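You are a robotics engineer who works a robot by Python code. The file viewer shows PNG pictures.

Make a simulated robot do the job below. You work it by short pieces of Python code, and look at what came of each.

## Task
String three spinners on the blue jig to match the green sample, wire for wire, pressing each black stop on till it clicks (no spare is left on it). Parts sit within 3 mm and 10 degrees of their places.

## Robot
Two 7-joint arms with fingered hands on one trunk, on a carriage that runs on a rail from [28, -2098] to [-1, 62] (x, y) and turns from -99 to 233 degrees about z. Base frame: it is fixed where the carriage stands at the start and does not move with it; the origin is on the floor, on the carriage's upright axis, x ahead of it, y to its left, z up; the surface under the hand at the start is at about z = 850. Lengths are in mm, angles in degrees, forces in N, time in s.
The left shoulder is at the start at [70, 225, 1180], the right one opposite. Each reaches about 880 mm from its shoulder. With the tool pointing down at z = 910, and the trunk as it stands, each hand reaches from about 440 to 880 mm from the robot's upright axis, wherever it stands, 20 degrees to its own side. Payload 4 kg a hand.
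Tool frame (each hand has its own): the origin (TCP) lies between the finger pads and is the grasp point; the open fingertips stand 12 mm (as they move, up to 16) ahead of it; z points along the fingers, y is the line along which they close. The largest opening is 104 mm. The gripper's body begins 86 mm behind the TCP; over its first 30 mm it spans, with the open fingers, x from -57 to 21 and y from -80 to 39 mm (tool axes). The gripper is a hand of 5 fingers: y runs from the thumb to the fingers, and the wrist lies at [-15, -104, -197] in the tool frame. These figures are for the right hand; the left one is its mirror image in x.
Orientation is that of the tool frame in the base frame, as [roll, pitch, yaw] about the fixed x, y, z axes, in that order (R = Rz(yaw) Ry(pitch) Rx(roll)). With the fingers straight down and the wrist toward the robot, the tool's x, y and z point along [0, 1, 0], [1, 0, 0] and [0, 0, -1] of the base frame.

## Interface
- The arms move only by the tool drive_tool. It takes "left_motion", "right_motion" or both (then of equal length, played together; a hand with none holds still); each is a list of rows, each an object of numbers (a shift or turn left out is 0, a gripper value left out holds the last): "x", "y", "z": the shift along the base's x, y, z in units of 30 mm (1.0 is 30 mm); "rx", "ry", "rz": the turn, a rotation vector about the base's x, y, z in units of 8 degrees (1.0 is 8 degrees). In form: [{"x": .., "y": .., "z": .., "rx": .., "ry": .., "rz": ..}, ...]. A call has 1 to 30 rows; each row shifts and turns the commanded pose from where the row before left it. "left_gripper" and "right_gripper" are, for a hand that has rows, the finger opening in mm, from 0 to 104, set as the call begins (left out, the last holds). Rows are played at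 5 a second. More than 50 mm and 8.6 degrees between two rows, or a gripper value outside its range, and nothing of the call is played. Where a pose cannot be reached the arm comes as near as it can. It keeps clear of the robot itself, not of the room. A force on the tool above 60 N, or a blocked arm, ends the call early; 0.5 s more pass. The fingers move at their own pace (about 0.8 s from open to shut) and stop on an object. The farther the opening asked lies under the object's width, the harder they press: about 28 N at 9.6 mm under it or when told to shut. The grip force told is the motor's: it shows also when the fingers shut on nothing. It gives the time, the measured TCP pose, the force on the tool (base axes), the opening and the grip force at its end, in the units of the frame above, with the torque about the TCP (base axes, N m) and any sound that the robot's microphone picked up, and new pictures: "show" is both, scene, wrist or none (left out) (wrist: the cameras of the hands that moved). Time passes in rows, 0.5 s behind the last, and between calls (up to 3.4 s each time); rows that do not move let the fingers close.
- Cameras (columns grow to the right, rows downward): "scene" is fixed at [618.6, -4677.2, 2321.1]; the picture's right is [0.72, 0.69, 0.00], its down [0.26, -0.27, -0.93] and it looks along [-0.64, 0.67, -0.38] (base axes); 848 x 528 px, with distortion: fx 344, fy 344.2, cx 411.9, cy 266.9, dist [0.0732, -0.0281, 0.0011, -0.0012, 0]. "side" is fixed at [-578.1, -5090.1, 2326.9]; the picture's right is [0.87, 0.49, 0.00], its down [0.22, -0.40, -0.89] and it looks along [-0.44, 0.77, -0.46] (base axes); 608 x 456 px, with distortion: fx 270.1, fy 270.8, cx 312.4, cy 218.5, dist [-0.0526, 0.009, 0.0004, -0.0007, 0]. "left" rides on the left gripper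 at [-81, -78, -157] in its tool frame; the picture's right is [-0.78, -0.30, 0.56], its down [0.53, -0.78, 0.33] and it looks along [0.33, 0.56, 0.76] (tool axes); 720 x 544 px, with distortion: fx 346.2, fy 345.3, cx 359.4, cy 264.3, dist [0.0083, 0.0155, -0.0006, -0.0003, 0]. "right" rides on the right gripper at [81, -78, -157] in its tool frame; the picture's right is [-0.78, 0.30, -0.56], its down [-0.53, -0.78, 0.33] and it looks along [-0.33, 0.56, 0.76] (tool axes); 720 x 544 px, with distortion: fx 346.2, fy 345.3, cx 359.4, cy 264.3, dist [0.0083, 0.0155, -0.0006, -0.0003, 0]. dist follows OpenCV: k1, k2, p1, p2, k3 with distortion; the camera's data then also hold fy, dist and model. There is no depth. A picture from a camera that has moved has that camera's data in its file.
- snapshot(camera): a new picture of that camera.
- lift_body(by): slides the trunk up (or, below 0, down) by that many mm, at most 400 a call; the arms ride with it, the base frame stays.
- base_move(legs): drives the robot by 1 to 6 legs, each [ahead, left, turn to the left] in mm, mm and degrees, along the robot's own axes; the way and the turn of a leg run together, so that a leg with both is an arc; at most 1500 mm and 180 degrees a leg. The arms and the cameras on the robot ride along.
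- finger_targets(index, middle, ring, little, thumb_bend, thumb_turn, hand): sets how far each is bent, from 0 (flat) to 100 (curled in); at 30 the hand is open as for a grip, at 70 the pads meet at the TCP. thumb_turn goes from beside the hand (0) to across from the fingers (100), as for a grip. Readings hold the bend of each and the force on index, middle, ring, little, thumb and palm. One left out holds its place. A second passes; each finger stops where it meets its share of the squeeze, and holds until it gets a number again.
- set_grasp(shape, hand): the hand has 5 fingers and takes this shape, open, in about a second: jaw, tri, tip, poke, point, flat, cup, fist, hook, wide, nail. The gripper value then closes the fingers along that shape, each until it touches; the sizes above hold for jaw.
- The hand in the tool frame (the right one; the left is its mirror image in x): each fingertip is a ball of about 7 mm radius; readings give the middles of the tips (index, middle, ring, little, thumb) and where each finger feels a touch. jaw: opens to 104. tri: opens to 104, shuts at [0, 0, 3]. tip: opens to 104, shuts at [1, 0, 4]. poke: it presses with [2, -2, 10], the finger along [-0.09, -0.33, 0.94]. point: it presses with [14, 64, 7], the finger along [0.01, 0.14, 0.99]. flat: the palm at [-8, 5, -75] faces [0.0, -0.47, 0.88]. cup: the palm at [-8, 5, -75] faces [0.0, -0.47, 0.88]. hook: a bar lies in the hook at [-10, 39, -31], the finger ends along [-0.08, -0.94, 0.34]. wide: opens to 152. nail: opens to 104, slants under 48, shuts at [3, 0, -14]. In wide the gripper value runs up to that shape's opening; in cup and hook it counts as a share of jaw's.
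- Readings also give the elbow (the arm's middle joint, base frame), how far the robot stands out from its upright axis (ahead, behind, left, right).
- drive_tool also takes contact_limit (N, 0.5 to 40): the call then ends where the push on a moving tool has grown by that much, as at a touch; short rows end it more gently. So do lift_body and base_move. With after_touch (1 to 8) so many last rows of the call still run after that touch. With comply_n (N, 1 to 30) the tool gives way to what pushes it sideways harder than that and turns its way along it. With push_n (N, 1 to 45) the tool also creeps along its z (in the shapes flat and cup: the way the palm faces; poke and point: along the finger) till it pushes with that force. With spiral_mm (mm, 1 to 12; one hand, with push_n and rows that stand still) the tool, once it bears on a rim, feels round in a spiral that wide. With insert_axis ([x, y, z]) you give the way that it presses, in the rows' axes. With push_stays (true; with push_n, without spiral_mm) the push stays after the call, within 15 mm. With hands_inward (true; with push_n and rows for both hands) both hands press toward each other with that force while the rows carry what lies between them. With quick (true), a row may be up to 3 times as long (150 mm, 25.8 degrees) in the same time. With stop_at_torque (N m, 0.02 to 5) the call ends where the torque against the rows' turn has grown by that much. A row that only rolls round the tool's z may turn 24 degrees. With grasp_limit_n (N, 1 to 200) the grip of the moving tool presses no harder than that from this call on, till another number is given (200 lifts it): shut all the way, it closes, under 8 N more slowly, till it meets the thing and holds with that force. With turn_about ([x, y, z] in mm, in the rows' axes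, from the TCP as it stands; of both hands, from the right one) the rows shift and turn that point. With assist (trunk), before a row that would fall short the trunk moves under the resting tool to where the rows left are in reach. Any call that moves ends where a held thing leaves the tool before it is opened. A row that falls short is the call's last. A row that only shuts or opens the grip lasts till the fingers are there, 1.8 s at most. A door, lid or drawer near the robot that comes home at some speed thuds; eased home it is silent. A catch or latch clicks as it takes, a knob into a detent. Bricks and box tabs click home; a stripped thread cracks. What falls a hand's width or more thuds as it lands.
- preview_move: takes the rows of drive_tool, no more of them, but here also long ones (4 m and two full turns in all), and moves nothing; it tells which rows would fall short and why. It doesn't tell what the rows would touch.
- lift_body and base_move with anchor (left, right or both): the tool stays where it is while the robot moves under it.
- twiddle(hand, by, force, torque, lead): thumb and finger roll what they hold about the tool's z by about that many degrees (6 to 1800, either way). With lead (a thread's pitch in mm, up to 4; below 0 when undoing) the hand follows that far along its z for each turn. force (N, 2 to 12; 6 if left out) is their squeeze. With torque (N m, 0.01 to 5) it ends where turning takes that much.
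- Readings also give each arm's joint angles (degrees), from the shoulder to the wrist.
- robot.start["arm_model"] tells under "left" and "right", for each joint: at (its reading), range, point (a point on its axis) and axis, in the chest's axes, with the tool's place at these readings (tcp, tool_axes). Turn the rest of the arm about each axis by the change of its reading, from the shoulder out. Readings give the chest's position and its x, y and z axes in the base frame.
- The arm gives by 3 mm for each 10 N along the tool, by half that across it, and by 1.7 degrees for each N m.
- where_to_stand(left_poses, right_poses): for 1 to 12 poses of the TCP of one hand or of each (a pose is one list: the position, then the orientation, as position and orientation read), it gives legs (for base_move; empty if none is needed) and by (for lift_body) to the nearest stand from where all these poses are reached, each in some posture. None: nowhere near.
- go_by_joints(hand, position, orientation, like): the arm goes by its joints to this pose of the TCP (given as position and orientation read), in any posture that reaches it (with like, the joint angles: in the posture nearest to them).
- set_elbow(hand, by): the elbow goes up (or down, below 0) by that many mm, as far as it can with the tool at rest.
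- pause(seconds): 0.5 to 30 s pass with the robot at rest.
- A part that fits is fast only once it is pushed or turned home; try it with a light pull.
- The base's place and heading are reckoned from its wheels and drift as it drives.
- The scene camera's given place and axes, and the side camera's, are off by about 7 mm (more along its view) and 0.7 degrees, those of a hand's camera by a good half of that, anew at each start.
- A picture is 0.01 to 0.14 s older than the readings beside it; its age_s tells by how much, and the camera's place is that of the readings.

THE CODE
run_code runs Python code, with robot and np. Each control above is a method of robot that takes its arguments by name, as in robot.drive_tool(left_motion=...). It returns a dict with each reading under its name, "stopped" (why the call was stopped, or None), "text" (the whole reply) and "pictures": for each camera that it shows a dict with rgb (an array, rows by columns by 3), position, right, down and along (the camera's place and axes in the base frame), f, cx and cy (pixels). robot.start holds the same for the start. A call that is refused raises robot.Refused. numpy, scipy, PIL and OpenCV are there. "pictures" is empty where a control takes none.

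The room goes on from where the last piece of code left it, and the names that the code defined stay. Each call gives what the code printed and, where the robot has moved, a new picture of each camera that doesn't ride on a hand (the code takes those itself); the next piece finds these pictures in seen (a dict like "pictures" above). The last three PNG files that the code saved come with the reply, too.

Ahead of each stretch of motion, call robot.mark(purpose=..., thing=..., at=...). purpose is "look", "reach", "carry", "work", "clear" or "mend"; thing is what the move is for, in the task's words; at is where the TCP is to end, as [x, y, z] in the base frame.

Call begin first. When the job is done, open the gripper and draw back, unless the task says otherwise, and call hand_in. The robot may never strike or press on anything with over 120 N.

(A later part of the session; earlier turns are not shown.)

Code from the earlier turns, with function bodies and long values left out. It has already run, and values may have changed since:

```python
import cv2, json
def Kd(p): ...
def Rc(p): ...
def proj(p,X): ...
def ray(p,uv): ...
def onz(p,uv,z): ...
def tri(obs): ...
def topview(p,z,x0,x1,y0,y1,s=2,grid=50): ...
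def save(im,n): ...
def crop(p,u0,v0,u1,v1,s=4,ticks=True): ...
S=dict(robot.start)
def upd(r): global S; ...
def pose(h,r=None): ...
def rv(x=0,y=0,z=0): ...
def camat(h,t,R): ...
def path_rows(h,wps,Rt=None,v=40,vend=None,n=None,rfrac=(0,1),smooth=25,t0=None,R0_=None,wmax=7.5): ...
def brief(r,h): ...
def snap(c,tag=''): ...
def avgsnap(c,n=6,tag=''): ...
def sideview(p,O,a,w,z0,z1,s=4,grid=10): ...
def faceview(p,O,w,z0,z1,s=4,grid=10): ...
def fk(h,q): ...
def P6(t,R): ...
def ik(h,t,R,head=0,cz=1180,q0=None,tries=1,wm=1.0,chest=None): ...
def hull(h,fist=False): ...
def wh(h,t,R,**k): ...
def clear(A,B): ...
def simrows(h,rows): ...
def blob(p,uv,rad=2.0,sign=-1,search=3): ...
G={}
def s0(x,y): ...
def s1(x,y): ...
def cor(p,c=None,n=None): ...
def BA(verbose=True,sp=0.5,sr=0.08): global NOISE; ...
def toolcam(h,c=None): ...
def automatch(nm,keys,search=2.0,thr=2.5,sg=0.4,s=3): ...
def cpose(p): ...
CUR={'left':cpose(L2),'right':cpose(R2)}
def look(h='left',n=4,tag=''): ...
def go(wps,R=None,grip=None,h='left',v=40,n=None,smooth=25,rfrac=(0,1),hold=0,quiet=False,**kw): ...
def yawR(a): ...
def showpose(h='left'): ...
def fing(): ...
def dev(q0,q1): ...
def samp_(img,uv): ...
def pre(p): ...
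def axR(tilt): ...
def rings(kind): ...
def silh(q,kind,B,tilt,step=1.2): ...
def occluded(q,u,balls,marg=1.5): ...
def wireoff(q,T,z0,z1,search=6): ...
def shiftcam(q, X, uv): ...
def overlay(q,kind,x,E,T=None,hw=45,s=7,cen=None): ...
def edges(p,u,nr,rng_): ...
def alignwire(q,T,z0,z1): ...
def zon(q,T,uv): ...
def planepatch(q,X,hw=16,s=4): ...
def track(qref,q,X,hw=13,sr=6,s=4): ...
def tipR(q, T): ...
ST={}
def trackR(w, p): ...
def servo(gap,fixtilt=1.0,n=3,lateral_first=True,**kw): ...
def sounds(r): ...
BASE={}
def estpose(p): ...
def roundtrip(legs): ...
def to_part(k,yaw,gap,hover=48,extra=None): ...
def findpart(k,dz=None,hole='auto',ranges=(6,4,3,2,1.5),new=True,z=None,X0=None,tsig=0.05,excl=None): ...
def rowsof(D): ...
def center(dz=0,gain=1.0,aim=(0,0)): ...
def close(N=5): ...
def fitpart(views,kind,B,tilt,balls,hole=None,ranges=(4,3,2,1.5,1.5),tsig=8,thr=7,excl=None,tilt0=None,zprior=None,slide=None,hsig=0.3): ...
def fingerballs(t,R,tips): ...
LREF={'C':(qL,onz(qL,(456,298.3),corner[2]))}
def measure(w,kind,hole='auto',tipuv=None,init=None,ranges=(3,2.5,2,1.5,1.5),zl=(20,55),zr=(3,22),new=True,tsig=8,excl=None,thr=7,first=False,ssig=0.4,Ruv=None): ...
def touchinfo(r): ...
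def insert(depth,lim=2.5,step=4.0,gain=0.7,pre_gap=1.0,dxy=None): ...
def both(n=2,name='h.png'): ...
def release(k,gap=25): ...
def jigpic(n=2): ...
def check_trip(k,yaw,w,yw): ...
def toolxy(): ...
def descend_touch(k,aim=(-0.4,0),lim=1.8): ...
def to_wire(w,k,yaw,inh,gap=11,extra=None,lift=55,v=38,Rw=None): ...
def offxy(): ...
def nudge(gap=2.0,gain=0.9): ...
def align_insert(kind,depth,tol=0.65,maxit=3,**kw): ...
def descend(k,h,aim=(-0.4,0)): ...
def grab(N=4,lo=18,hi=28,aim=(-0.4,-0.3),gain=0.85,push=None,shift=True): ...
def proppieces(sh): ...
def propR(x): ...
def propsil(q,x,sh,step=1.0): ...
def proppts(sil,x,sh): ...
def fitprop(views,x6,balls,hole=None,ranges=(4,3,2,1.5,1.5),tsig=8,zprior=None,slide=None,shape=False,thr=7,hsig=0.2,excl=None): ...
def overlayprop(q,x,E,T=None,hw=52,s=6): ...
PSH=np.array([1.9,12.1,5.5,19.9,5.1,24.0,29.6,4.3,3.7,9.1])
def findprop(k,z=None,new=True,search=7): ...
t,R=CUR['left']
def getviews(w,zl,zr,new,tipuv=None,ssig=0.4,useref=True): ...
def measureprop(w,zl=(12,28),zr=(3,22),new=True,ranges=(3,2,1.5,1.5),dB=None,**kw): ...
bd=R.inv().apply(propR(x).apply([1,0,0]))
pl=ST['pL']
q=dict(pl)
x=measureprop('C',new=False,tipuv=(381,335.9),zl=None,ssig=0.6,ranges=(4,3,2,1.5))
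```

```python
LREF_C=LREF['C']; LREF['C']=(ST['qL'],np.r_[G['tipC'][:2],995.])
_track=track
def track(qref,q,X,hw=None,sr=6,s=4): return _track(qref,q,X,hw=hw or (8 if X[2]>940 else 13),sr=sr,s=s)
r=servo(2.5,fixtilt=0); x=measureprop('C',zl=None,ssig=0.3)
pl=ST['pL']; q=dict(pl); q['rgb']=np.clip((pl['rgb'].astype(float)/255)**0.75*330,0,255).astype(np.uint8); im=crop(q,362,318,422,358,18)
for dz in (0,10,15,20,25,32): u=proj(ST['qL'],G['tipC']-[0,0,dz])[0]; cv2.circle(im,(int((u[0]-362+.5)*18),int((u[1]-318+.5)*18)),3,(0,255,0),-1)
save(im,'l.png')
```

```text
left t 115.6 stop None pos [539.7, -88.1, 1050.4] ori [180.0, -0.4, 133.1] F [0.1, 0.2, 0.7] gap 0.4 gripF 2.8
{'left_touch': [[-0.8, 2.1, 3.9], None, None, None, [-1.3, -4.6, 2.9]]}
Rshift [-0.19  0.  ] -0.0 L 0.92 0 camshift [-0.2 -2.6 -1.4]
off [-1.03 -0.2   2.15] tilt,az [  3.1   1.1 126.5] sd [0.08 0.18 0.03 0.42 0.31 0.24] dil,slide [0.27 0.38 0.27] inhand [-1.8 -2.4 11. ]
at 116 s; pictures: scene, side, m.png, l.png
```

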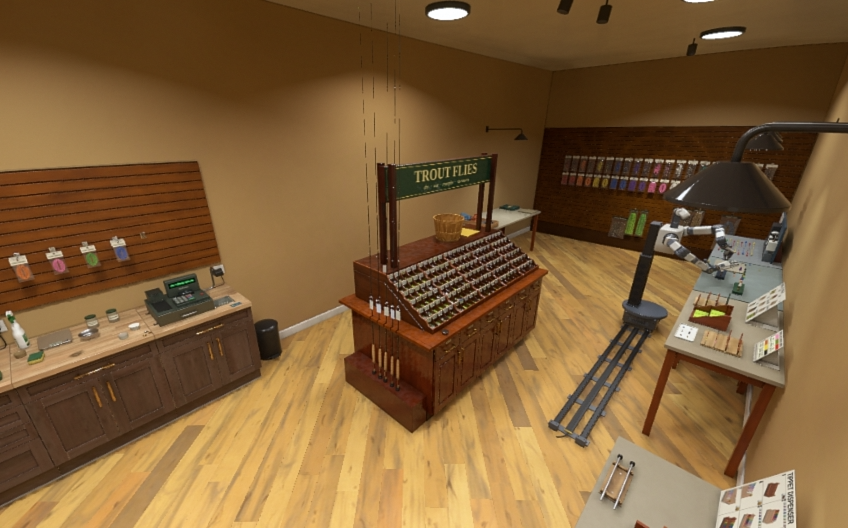

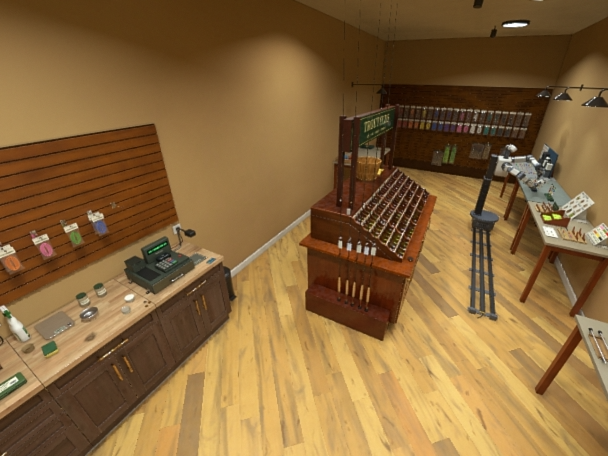

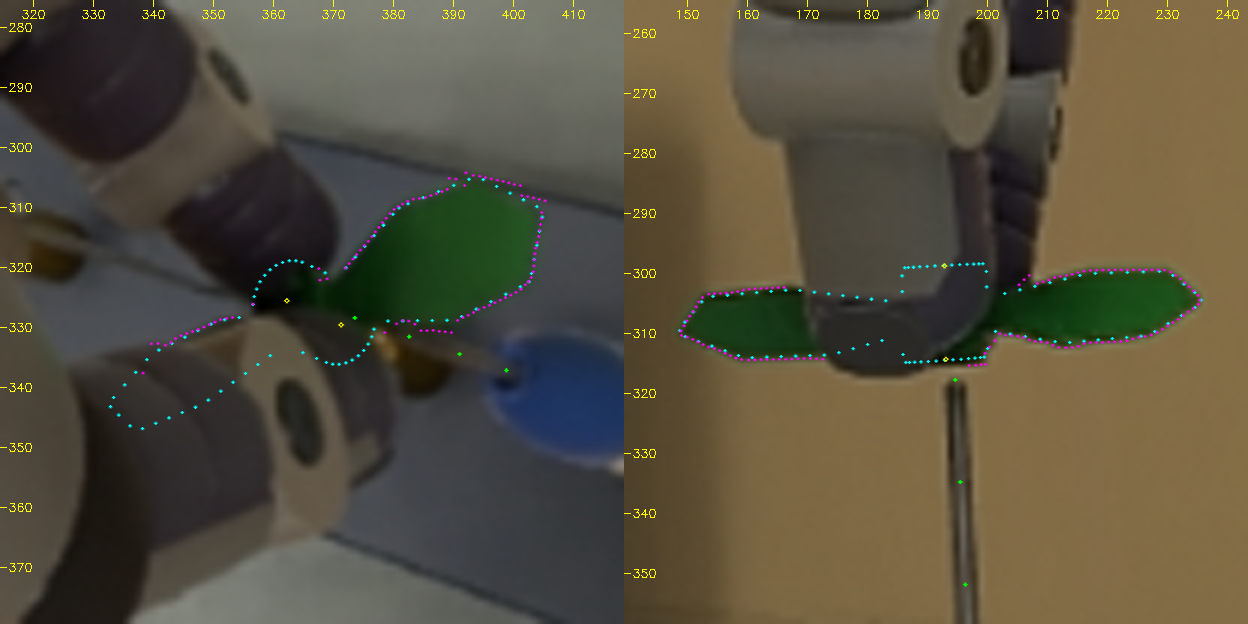

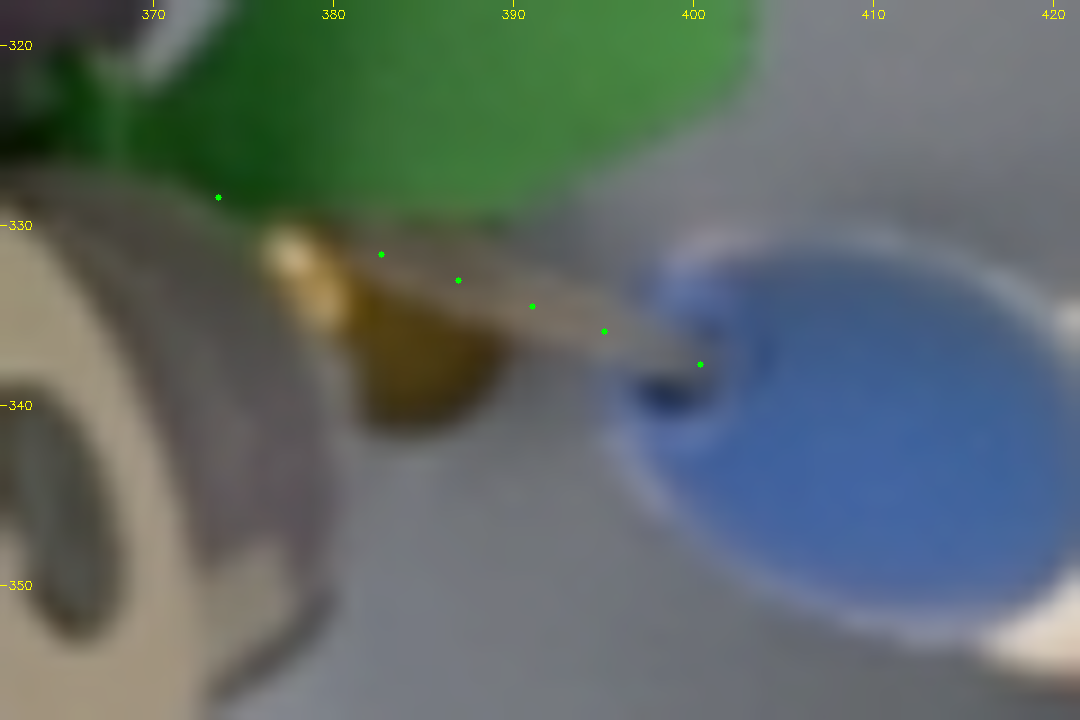

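```python
for i in range(3):
    o=offxy()
    if np.linalg.norm(o[:2])<0.55: r=insert(12,lim=2.0); break
    nudge(gap=1.8,gain=0.8); measureprop('C',zl=None,ssig=0.3)
```

```text
Rshift [-0.1  -0.03] -0.01 L 0.9 0 camshift [-0.5 -2.7 -1.5]
off [-1.01 -0.05  2.23] tilt,az [  3.3   1.2 126.5] sd [0.08 0.18 0.03 0.41 0.31 0.24] dil,slide [0.26 0.36 0.28] inhand [-1.8 -2.4 11. ]
Rshift [-0.06 -0.01] -0.03 L 0.9 0 camshift [-0.4 -1.7 -0.9]
off [0.63 0.13 1.16] tilt,az [  2.5   0.7 126.2] sd [0.08 0.16 0.03 0.44 0.32 0.26] dil,slide [0.2  0.37 0.09] inhand [-1.8 -2.3 10.8]
Rshift [-0.01  0.01] -0.04 L 0.9 0 camshift [-0.8 -2.5 -1.4]
off [-0.83  0.08  0.93] tilt,az [  3.4   1.3 126.4] sd [0.08 0.18 0.03 0.45 0.32 0.24] dil,slide [0.28 0.35 0.29] inhand [-1.5 -2.  11.7]
at 117 s; pictures: scene, side, m.png
```

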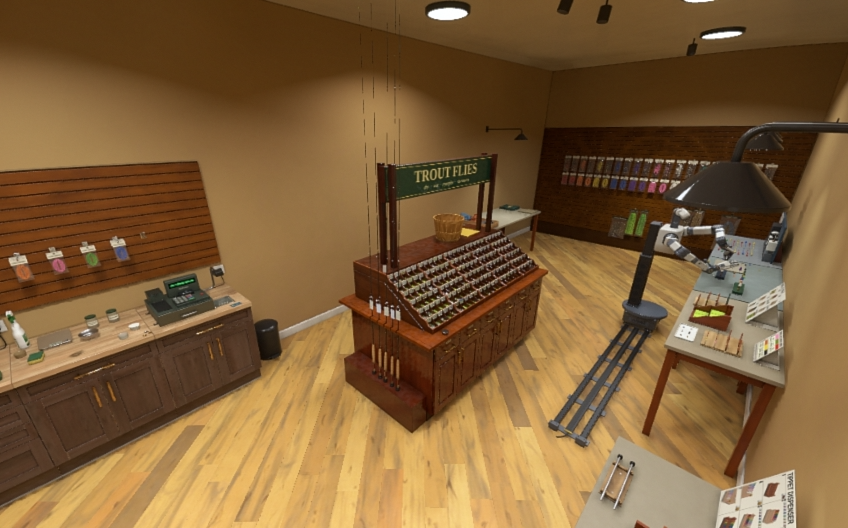

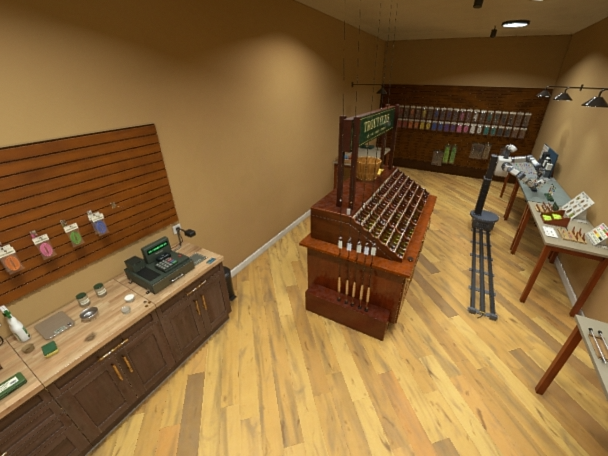

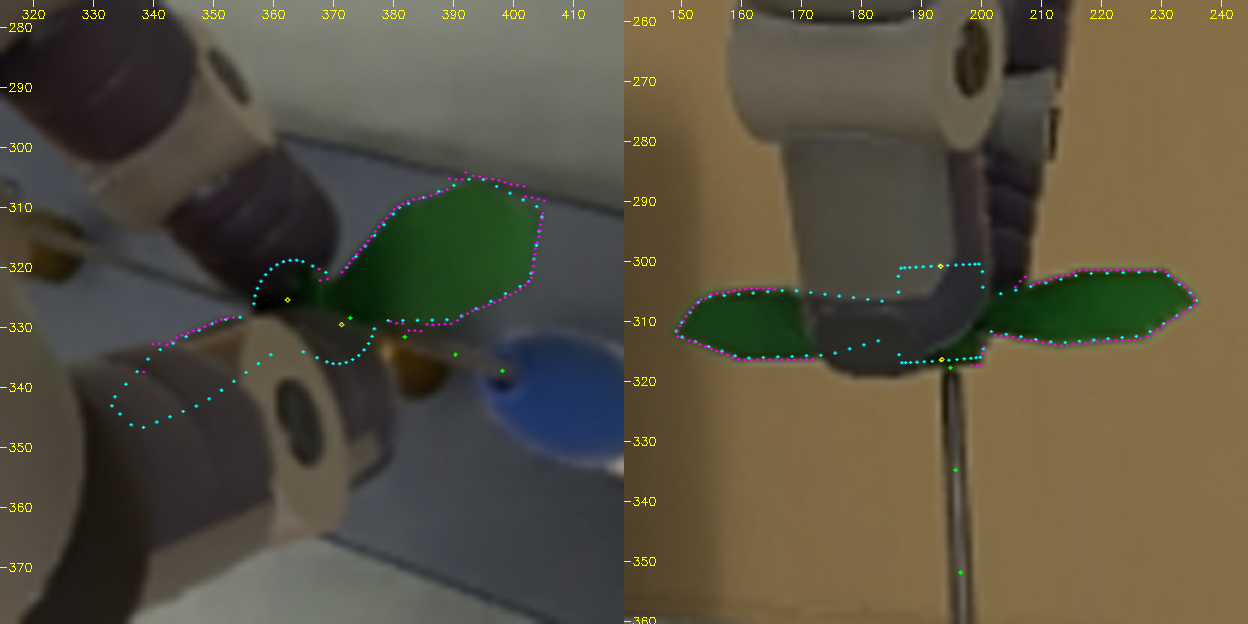

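```python
r=insert(11,lim=2.0,dxy=[0.4,0],step=2.5)
```

```text
left t 118.7 stop None pos [541.1, -87.7, 1038.3] ori [-179.8, -0.6, 133.2] F [-0.6, -0.3, -0.7] gap 0.4 gripF 2.6
([], None)
tips [-1.5, 7.3, 5.0] [-0.8, -9.6, 2.8] fF [3.9, 0.1, 0.0, 0.0, 3.8, 0.0] gap 0.4 gripF 2.6 F [-0.6, -0.3, -0.7]
at 119 s; pictures: scene, side, h.png
```

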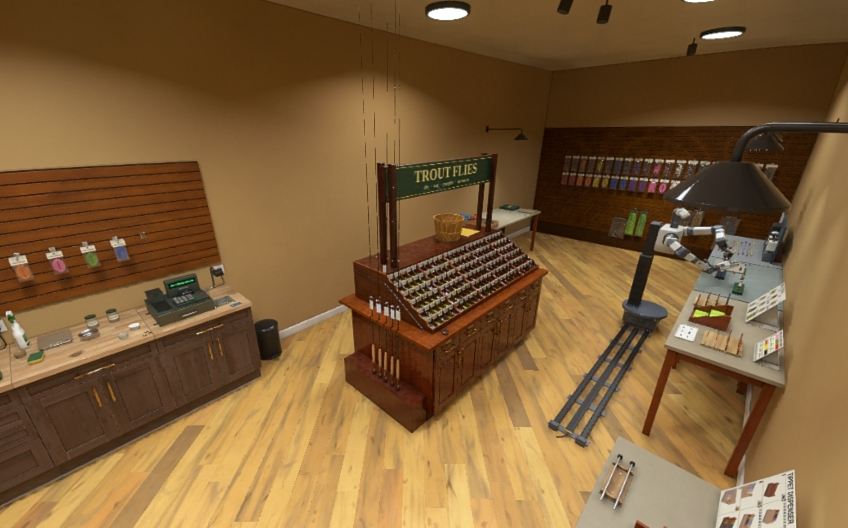

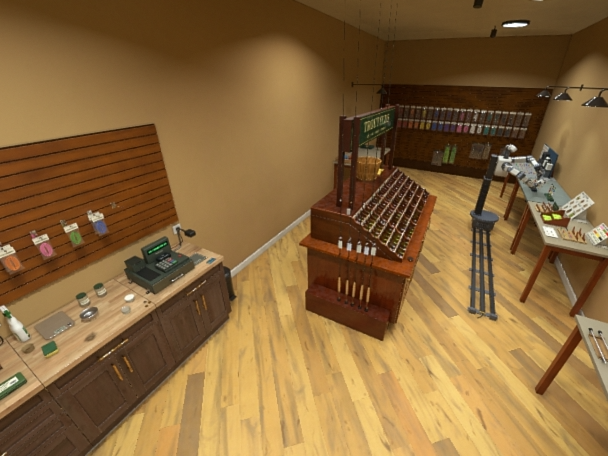

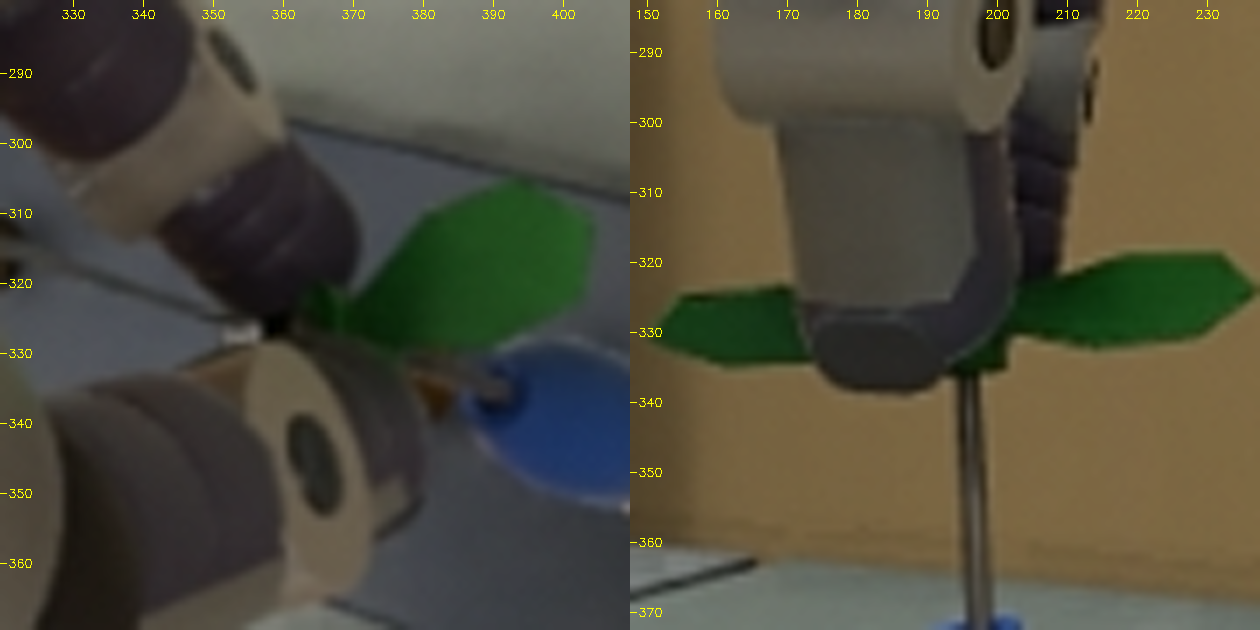

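```python
r=upd(robot.drive_tool(left_motion=rowsof([[0,0,-4.4]]*4),contact_limit=2.5)); brief(r,'left'); print(touchinfo(r)); both()
release('prop_green',24); LREF['C']=LREF_C; p=look('left',2); CUR['left']=estpose(p); jigpic()
```

```text
left t 120.0 stop None pos [540.5, -89.6, 1019.4] ori [-179.8, -0.6, 133.2] F [0.3, 1.2, -0.1] gap 0.4 gripF 3.0
([], None)
released ([], None) []
at 121 s; pictures: scene, side, h.png, r.png
```

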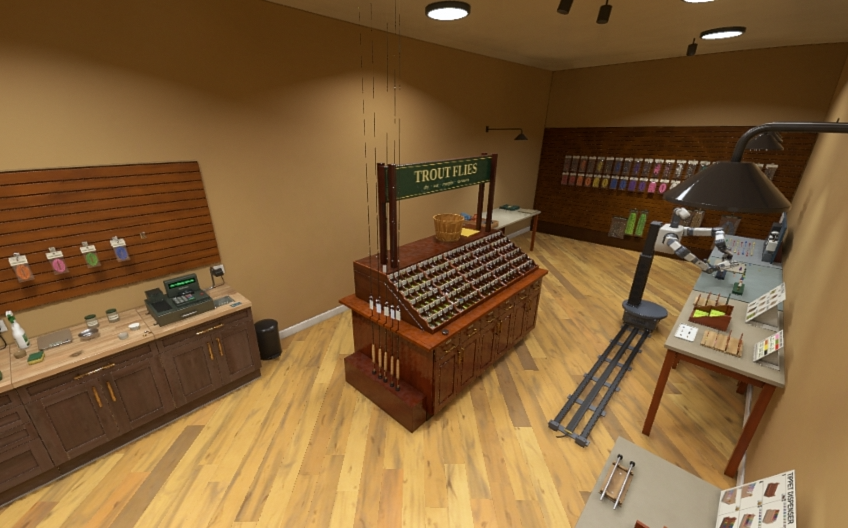

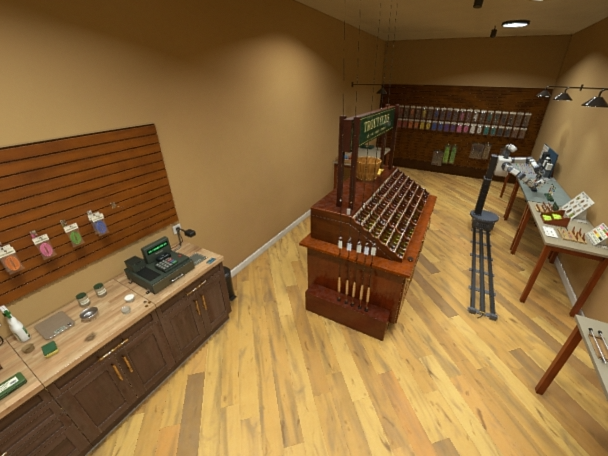

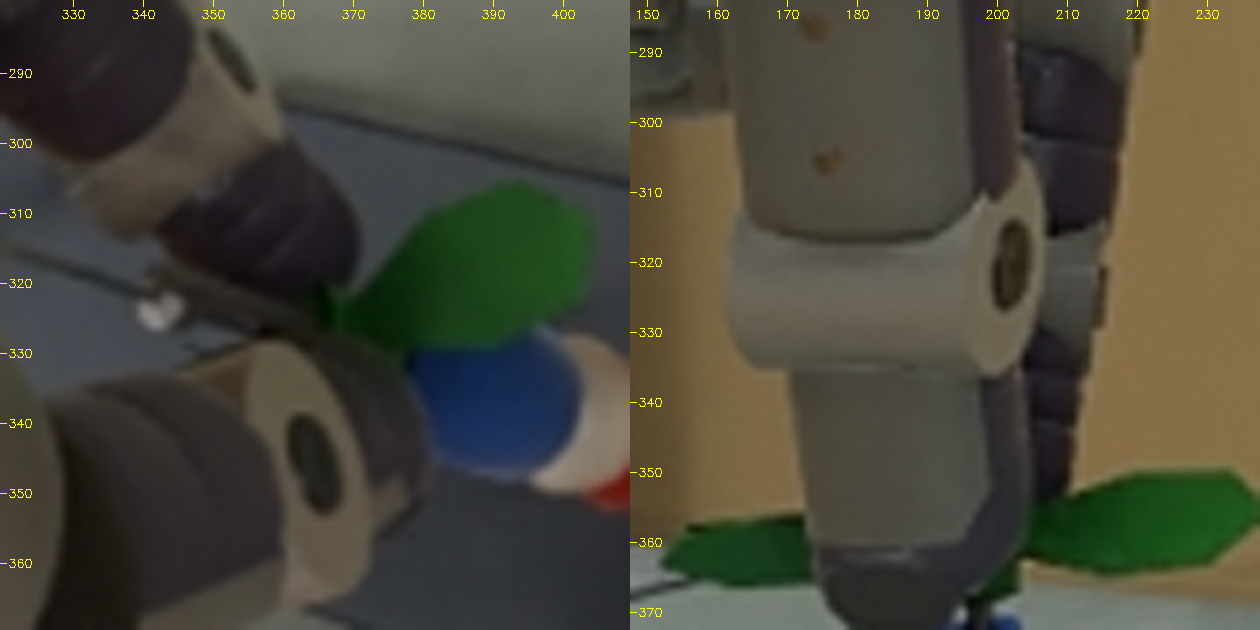

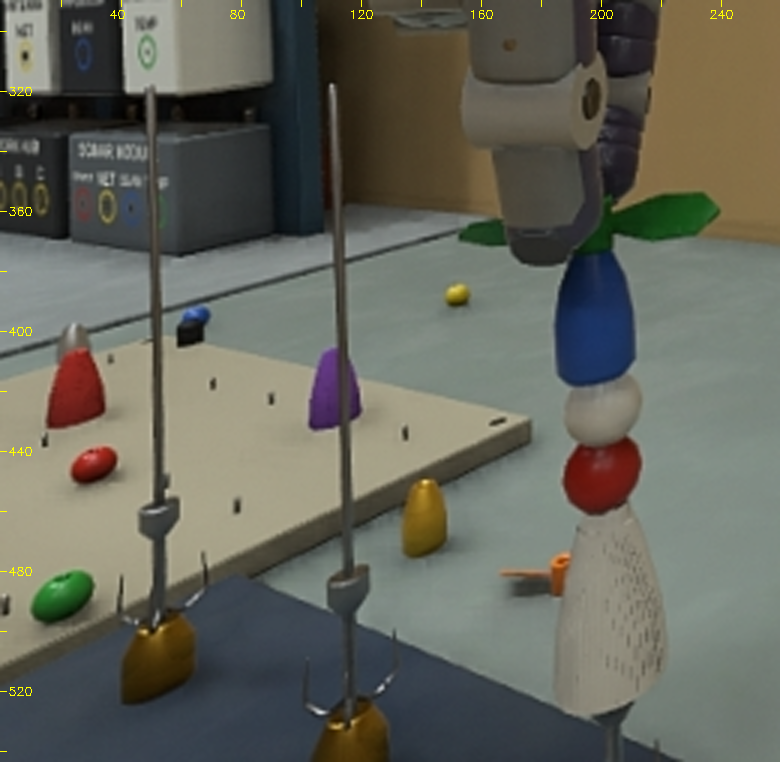

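```python
if check_trip('yellow_b',-35,'C',-40):
    to_part('yellow_b',-35,24,hover=30); x=findpart('yellow_b'); jigpic()
```

```text
trip yellow_b -35 every row is in reach
left t 125.3 stop None pos [561.6, 400.7, 893.6] ori [179.8, 0.1, 55.0] F [0.3, 0.4, -0.1] gap 22.1 gripF 0.0
[84.4, 73.9, -98.5, 90.9, 104.3, -41.5, -26.5]
yellow_b at [563.2  400.21 862.3 ] tilt [-0. -0.] d(prev) [0.6 0.9] tool [ 0.3   1.51 30.99] tcp [561.7 400.9 893.3] rot [ -0.1  -0.2 -35. ] dil 0.26 hole res [-0.2  0.3]
at 125 s; pictures: scene, side, m.png, r.png
```

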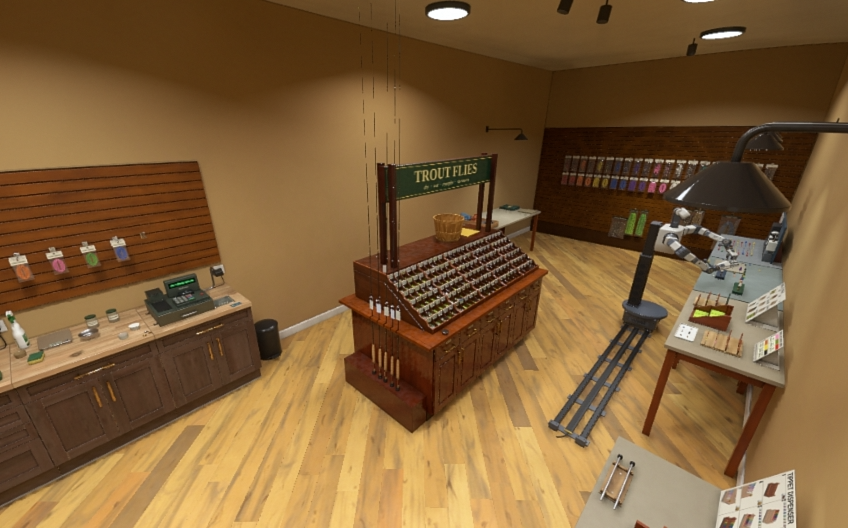

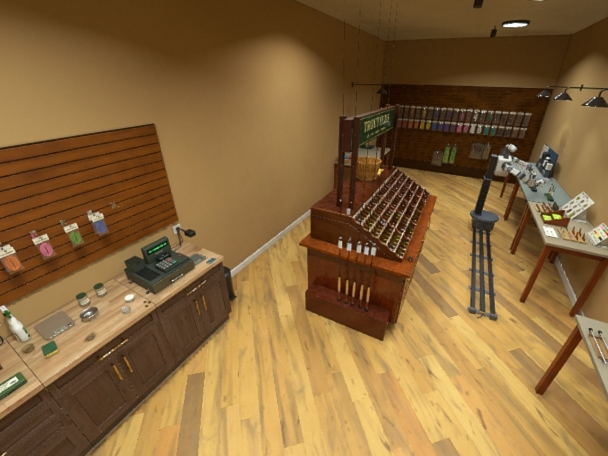

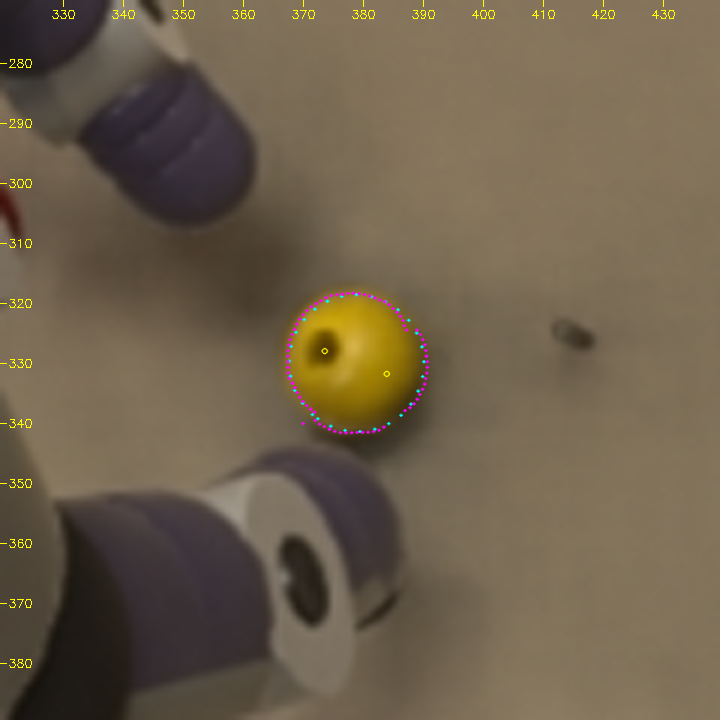

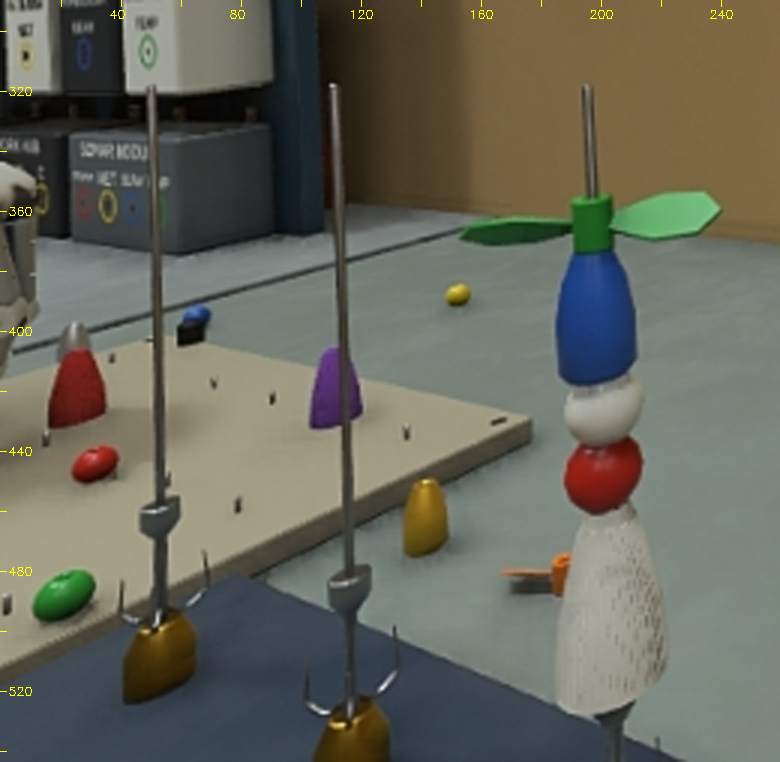

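```python
def grab(N=4,lo=18,hi=28,aim=(-0.5,-0.5),gain=0.8,dz=0,shift=True):
    pb=ST['pL']; t,R=CUR['left']; d=gain*(ST['fx'][:3]-(t+R.apply([aim[0],aim[1],0]))); d[2]=0
    if np.linalg.norm(d)<0.5 or not shift: d[:]=0
    d[2]=dz
    r=upd(robot.drive_tool(left_motion=rowsof([d]+[[0,0,0]]*4),left_gripper=0,grasp_limit_n=N)); fing(); print('touch',r.get('left_touch'),'t',r['clock'])
    p=look('left',2); ST['pheld']=p; CUR['left']=estpose(p)
    save(np.hstack([crop(pb,325,285,405,365,7),crop(p,325,285,405,365,7)]),'g.png')
    tp=S['left_fingertips']; sp=tp[0][1]-tp[4][1]; mid=(tp[0][1]+tp[4][1])/2; f=S['left_finger forces']
    ok=lo<sp<hi and abs(mid+1)<2.5 and min(f[0],f[4])>0.5*N
    print('span',round(sp,1),'mid',round(mid,1),'ok',ok); return ok
def pickbead(k):
    r=descend_touch(k,aim=(-0.5,-0.3))
    if not r['stopped']: print('no touch'); return False
    x=findpart(k,z=BASE[k][2]+12.2); o=toolxy()
    if abs(o[0]+0.5)>2.0 or abs(o[1])>3: print('off centre'); return False
    f=S['left_finger forces']
    return grab(3,dz=-0.5 if max(f[0],f[4])>0.25 else -1.0)
ok=pickbead('yellow_b')
```

```text
([], "stopped in row 9 (left hand): the force on the tool changed by as much as was asked; the commanded pose now lies on the row's line, as far along as the tool got") [563.5, 399.6, 873.7] None
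tips [0.1, 18.1, 5.0] [0.1, -19.9, 3.3] fF [0.1, 0.0, 0.0, 0.0, 0.0, 0.1] gap 24.6 gripF 0.0 F [-0.8, -0.3, -0.2]
yellow_b at [562.43 399.94 862.3 ] tilt [-0. -0.] d(prev) [-0.8 -0.3] tool [ 1.000e-02 -1.710e+00  1.219e+01] tcp [563.8 399.  874.5] rot [ -0.1  -0.2 -35. ] dil 0.23 hole res [-0.7  0.8]
tips [-1.5, 10.5, 4.3] [-0.9, -11.6, 3.3] fF [6.0, 0.1, 0.1, 0.0, 3.4, 0.0] gap 7.5 gripF 2.7 F [-0.5, -0.4, 4.2]
touch [[-1.4, 9.3, 9.4], None, None, None, [-2.1, -7.2, 5.5]] t 129.0
span 22.1 mid -0.5 ok True
at 129 s; pictures: scene, side, m.png, g.png
```

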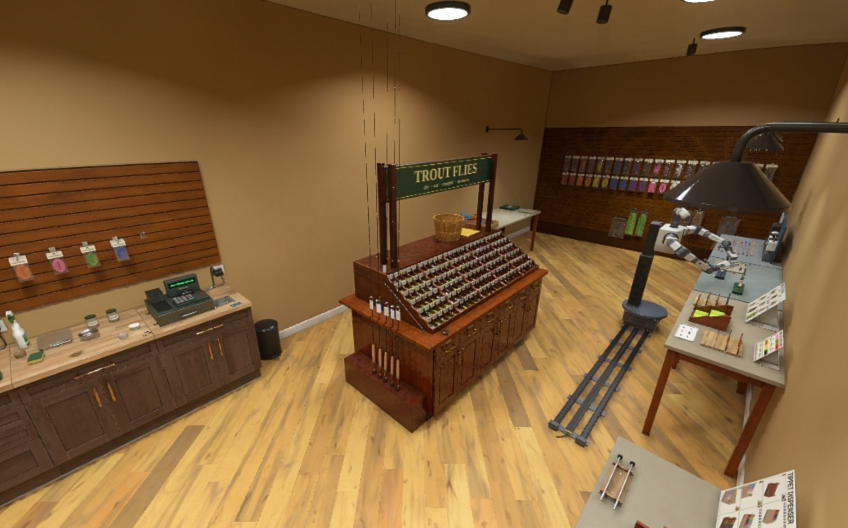

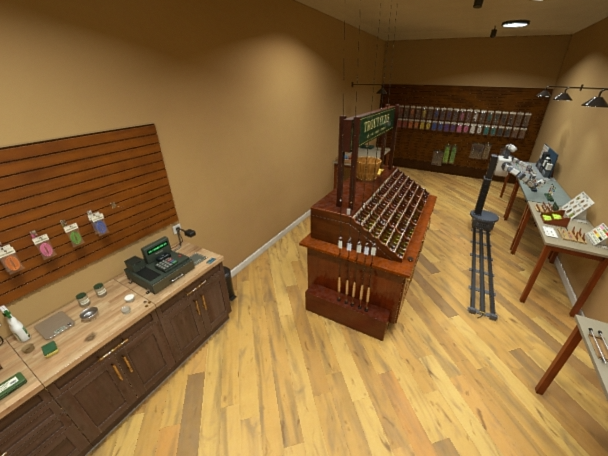

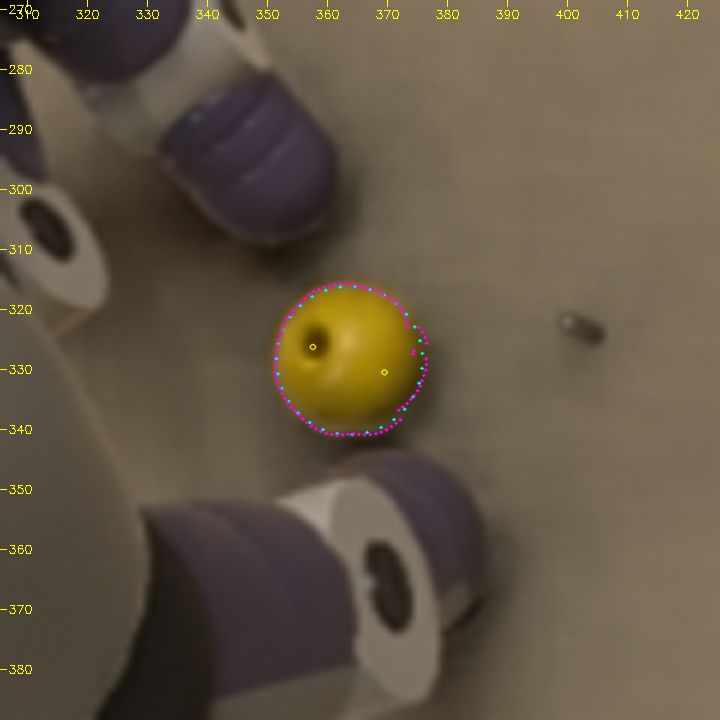

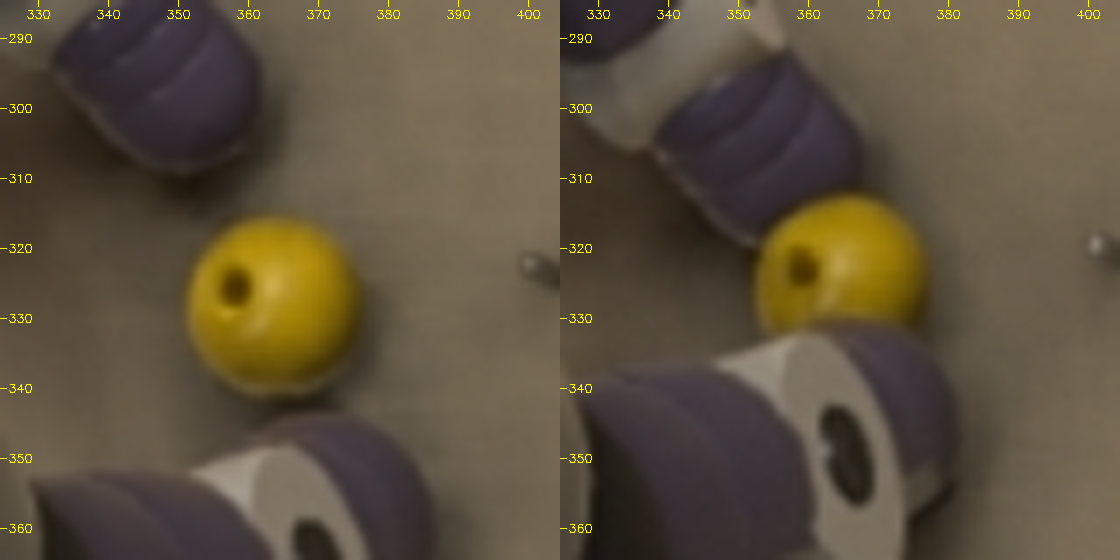

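```python
if to_wire('C','yellow_b',-40,[-1.0,-0.5,12.6],lift=50): x=measure('C','bead',ranges=(5,4,3,2,1.5),zl=(5,17),zr=(3,18))
```

```text
left t 133.0 stop None pos [543.6, -90.2, 1059.7] ori [179.8, 0.2, 50.0] F [0.0, 0.1, 0.6] gap 6.5 gripF 2.9
{'left_touch': [[-0.7, 4.2, 5.5], None, None, None, [-0.7, -6.3, 4.1]]}
[103.8, 16.1, -93.8, 95.8, 77.4, -60.9, 46.3]
tips [-1.1, 9.9, 5.0] [-0.9, -11.6, 3.3] fF [2.7, 0.0, 0.0, 0.0, 2.8, 0.0] gap 6.5 gripF 2.9 F [0.0, 0.1, 0.6]
off [ 0.23  1.13 10.38] tilt [-2.1 -2.5] sd [0.23 0.21 0.05 1.71 1.47] dil,slide [0.16 0.26 0.15] inhand [-0.8 -0.5 12.7] | Rshift [0.03 0.13] -0.09 L 0.98 0.38 hole res [-0.  0.]
at 133 s; pictures: scene, side, m.png
```

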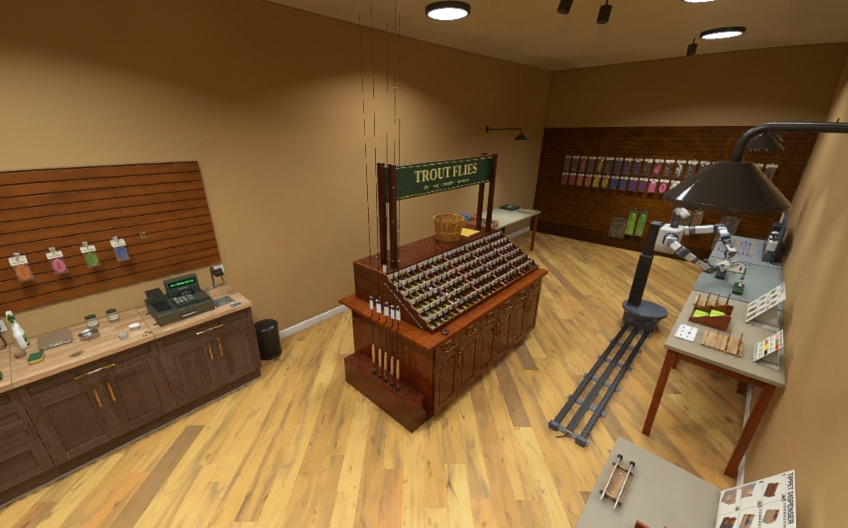

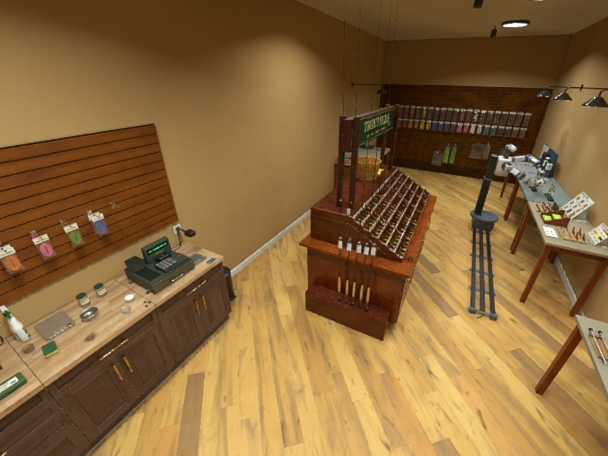

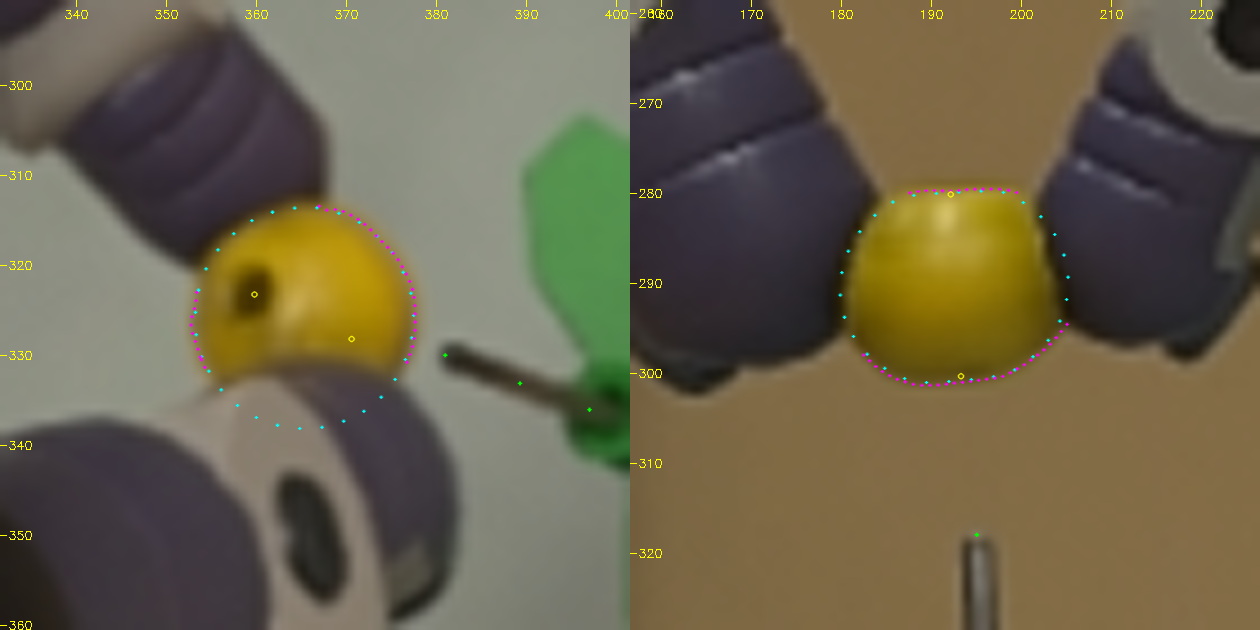

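```python
def thread(meas,depth,fixtilt=0,tol=0.85,lim=2.5,step=4.0):
    o=offxy().copy(); x=ST['x']; T=G['tip'+ST['w']]; tl,Rl=ST['tl'],ST['Rl']; g=0.85
    Rc_=axR(x[3:5]*fixtilt).inv(); tgt=T+np.r_[(1-g)*o[:2],2.5]; CUR['left']=(tl,Rl)
    go([tgt-Rc_.apply(x[:3]-tl)],Rc_*Rl,n=3,quiet=True); pred=(1-g)*o[:2]; wgt=0.75
    for i in range(3):
        meas(); o=offxy(); est=wgt*o[:2]+(1-wgt)*pred
        if np.linalg.norm(o[:2])<tol or (i>0 and np.linalg.norm(est)<0.6): return insert(depth,dxy=-est,lim=lim,step=step)
        if i==2: break
        upd(robot.drive_tool(left_motion=rowsof([[-est[0],-est[1],min(0,2.0-o[2])]]))); pred=np.zeros(2); wgt=0.55
    print('not aligned'); return None
r=thread(lambda:measure('C','bead',zl=(11,18),zr=(3,18)),16)
```

```text
{'left_touch': [[-1.4, 4.3, 4.9], None, None, None, [-0.8, -5.8, 4.7]]}
off [-0.84 -0.21  2.36] tilt [-1.8 -1.8] sd [0.25 0.23 0.06 1.99 1.58] dil,slide [ 0.09  0.17 -0.03] inhand [-1.3 -0.9 11.8] | Rshift [-0.1  -0.01] 0.02 L 0.97 -0.03 hole res [-0.2  0.1]
off [-0.68  0.03  0.76] tilt [-1.9 -3.9] sd [0.24 0.24 0.06 1.9  1.76] dil,slide [ 0.12  0.28 -0.26] inhand [-0.9 -0.8 12.3] | Rshift [-0.06 -0.01] -0.01 L 0.97 -0.09 hole res [ 0.  -0.2]
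left t 136.4 stop None pos [543.8, -90.7, 1034.1] ori [179.7, 0.2, 50.0] F [-0.9, 0.4, 0.6] gap 5.2 gripF 3.1
([], None)
tips [-0.9, 9.6, 4.4] [-0.9, -11.6, 3.3] fF [2.7, 0.1, 0.0, 0.0, 3.1, 0.0] gap 5.2 gripF 3.1 F [-0.9, 0.4, 0.6]
at 136 s; pictures: scene, side, m.png, h.png
```

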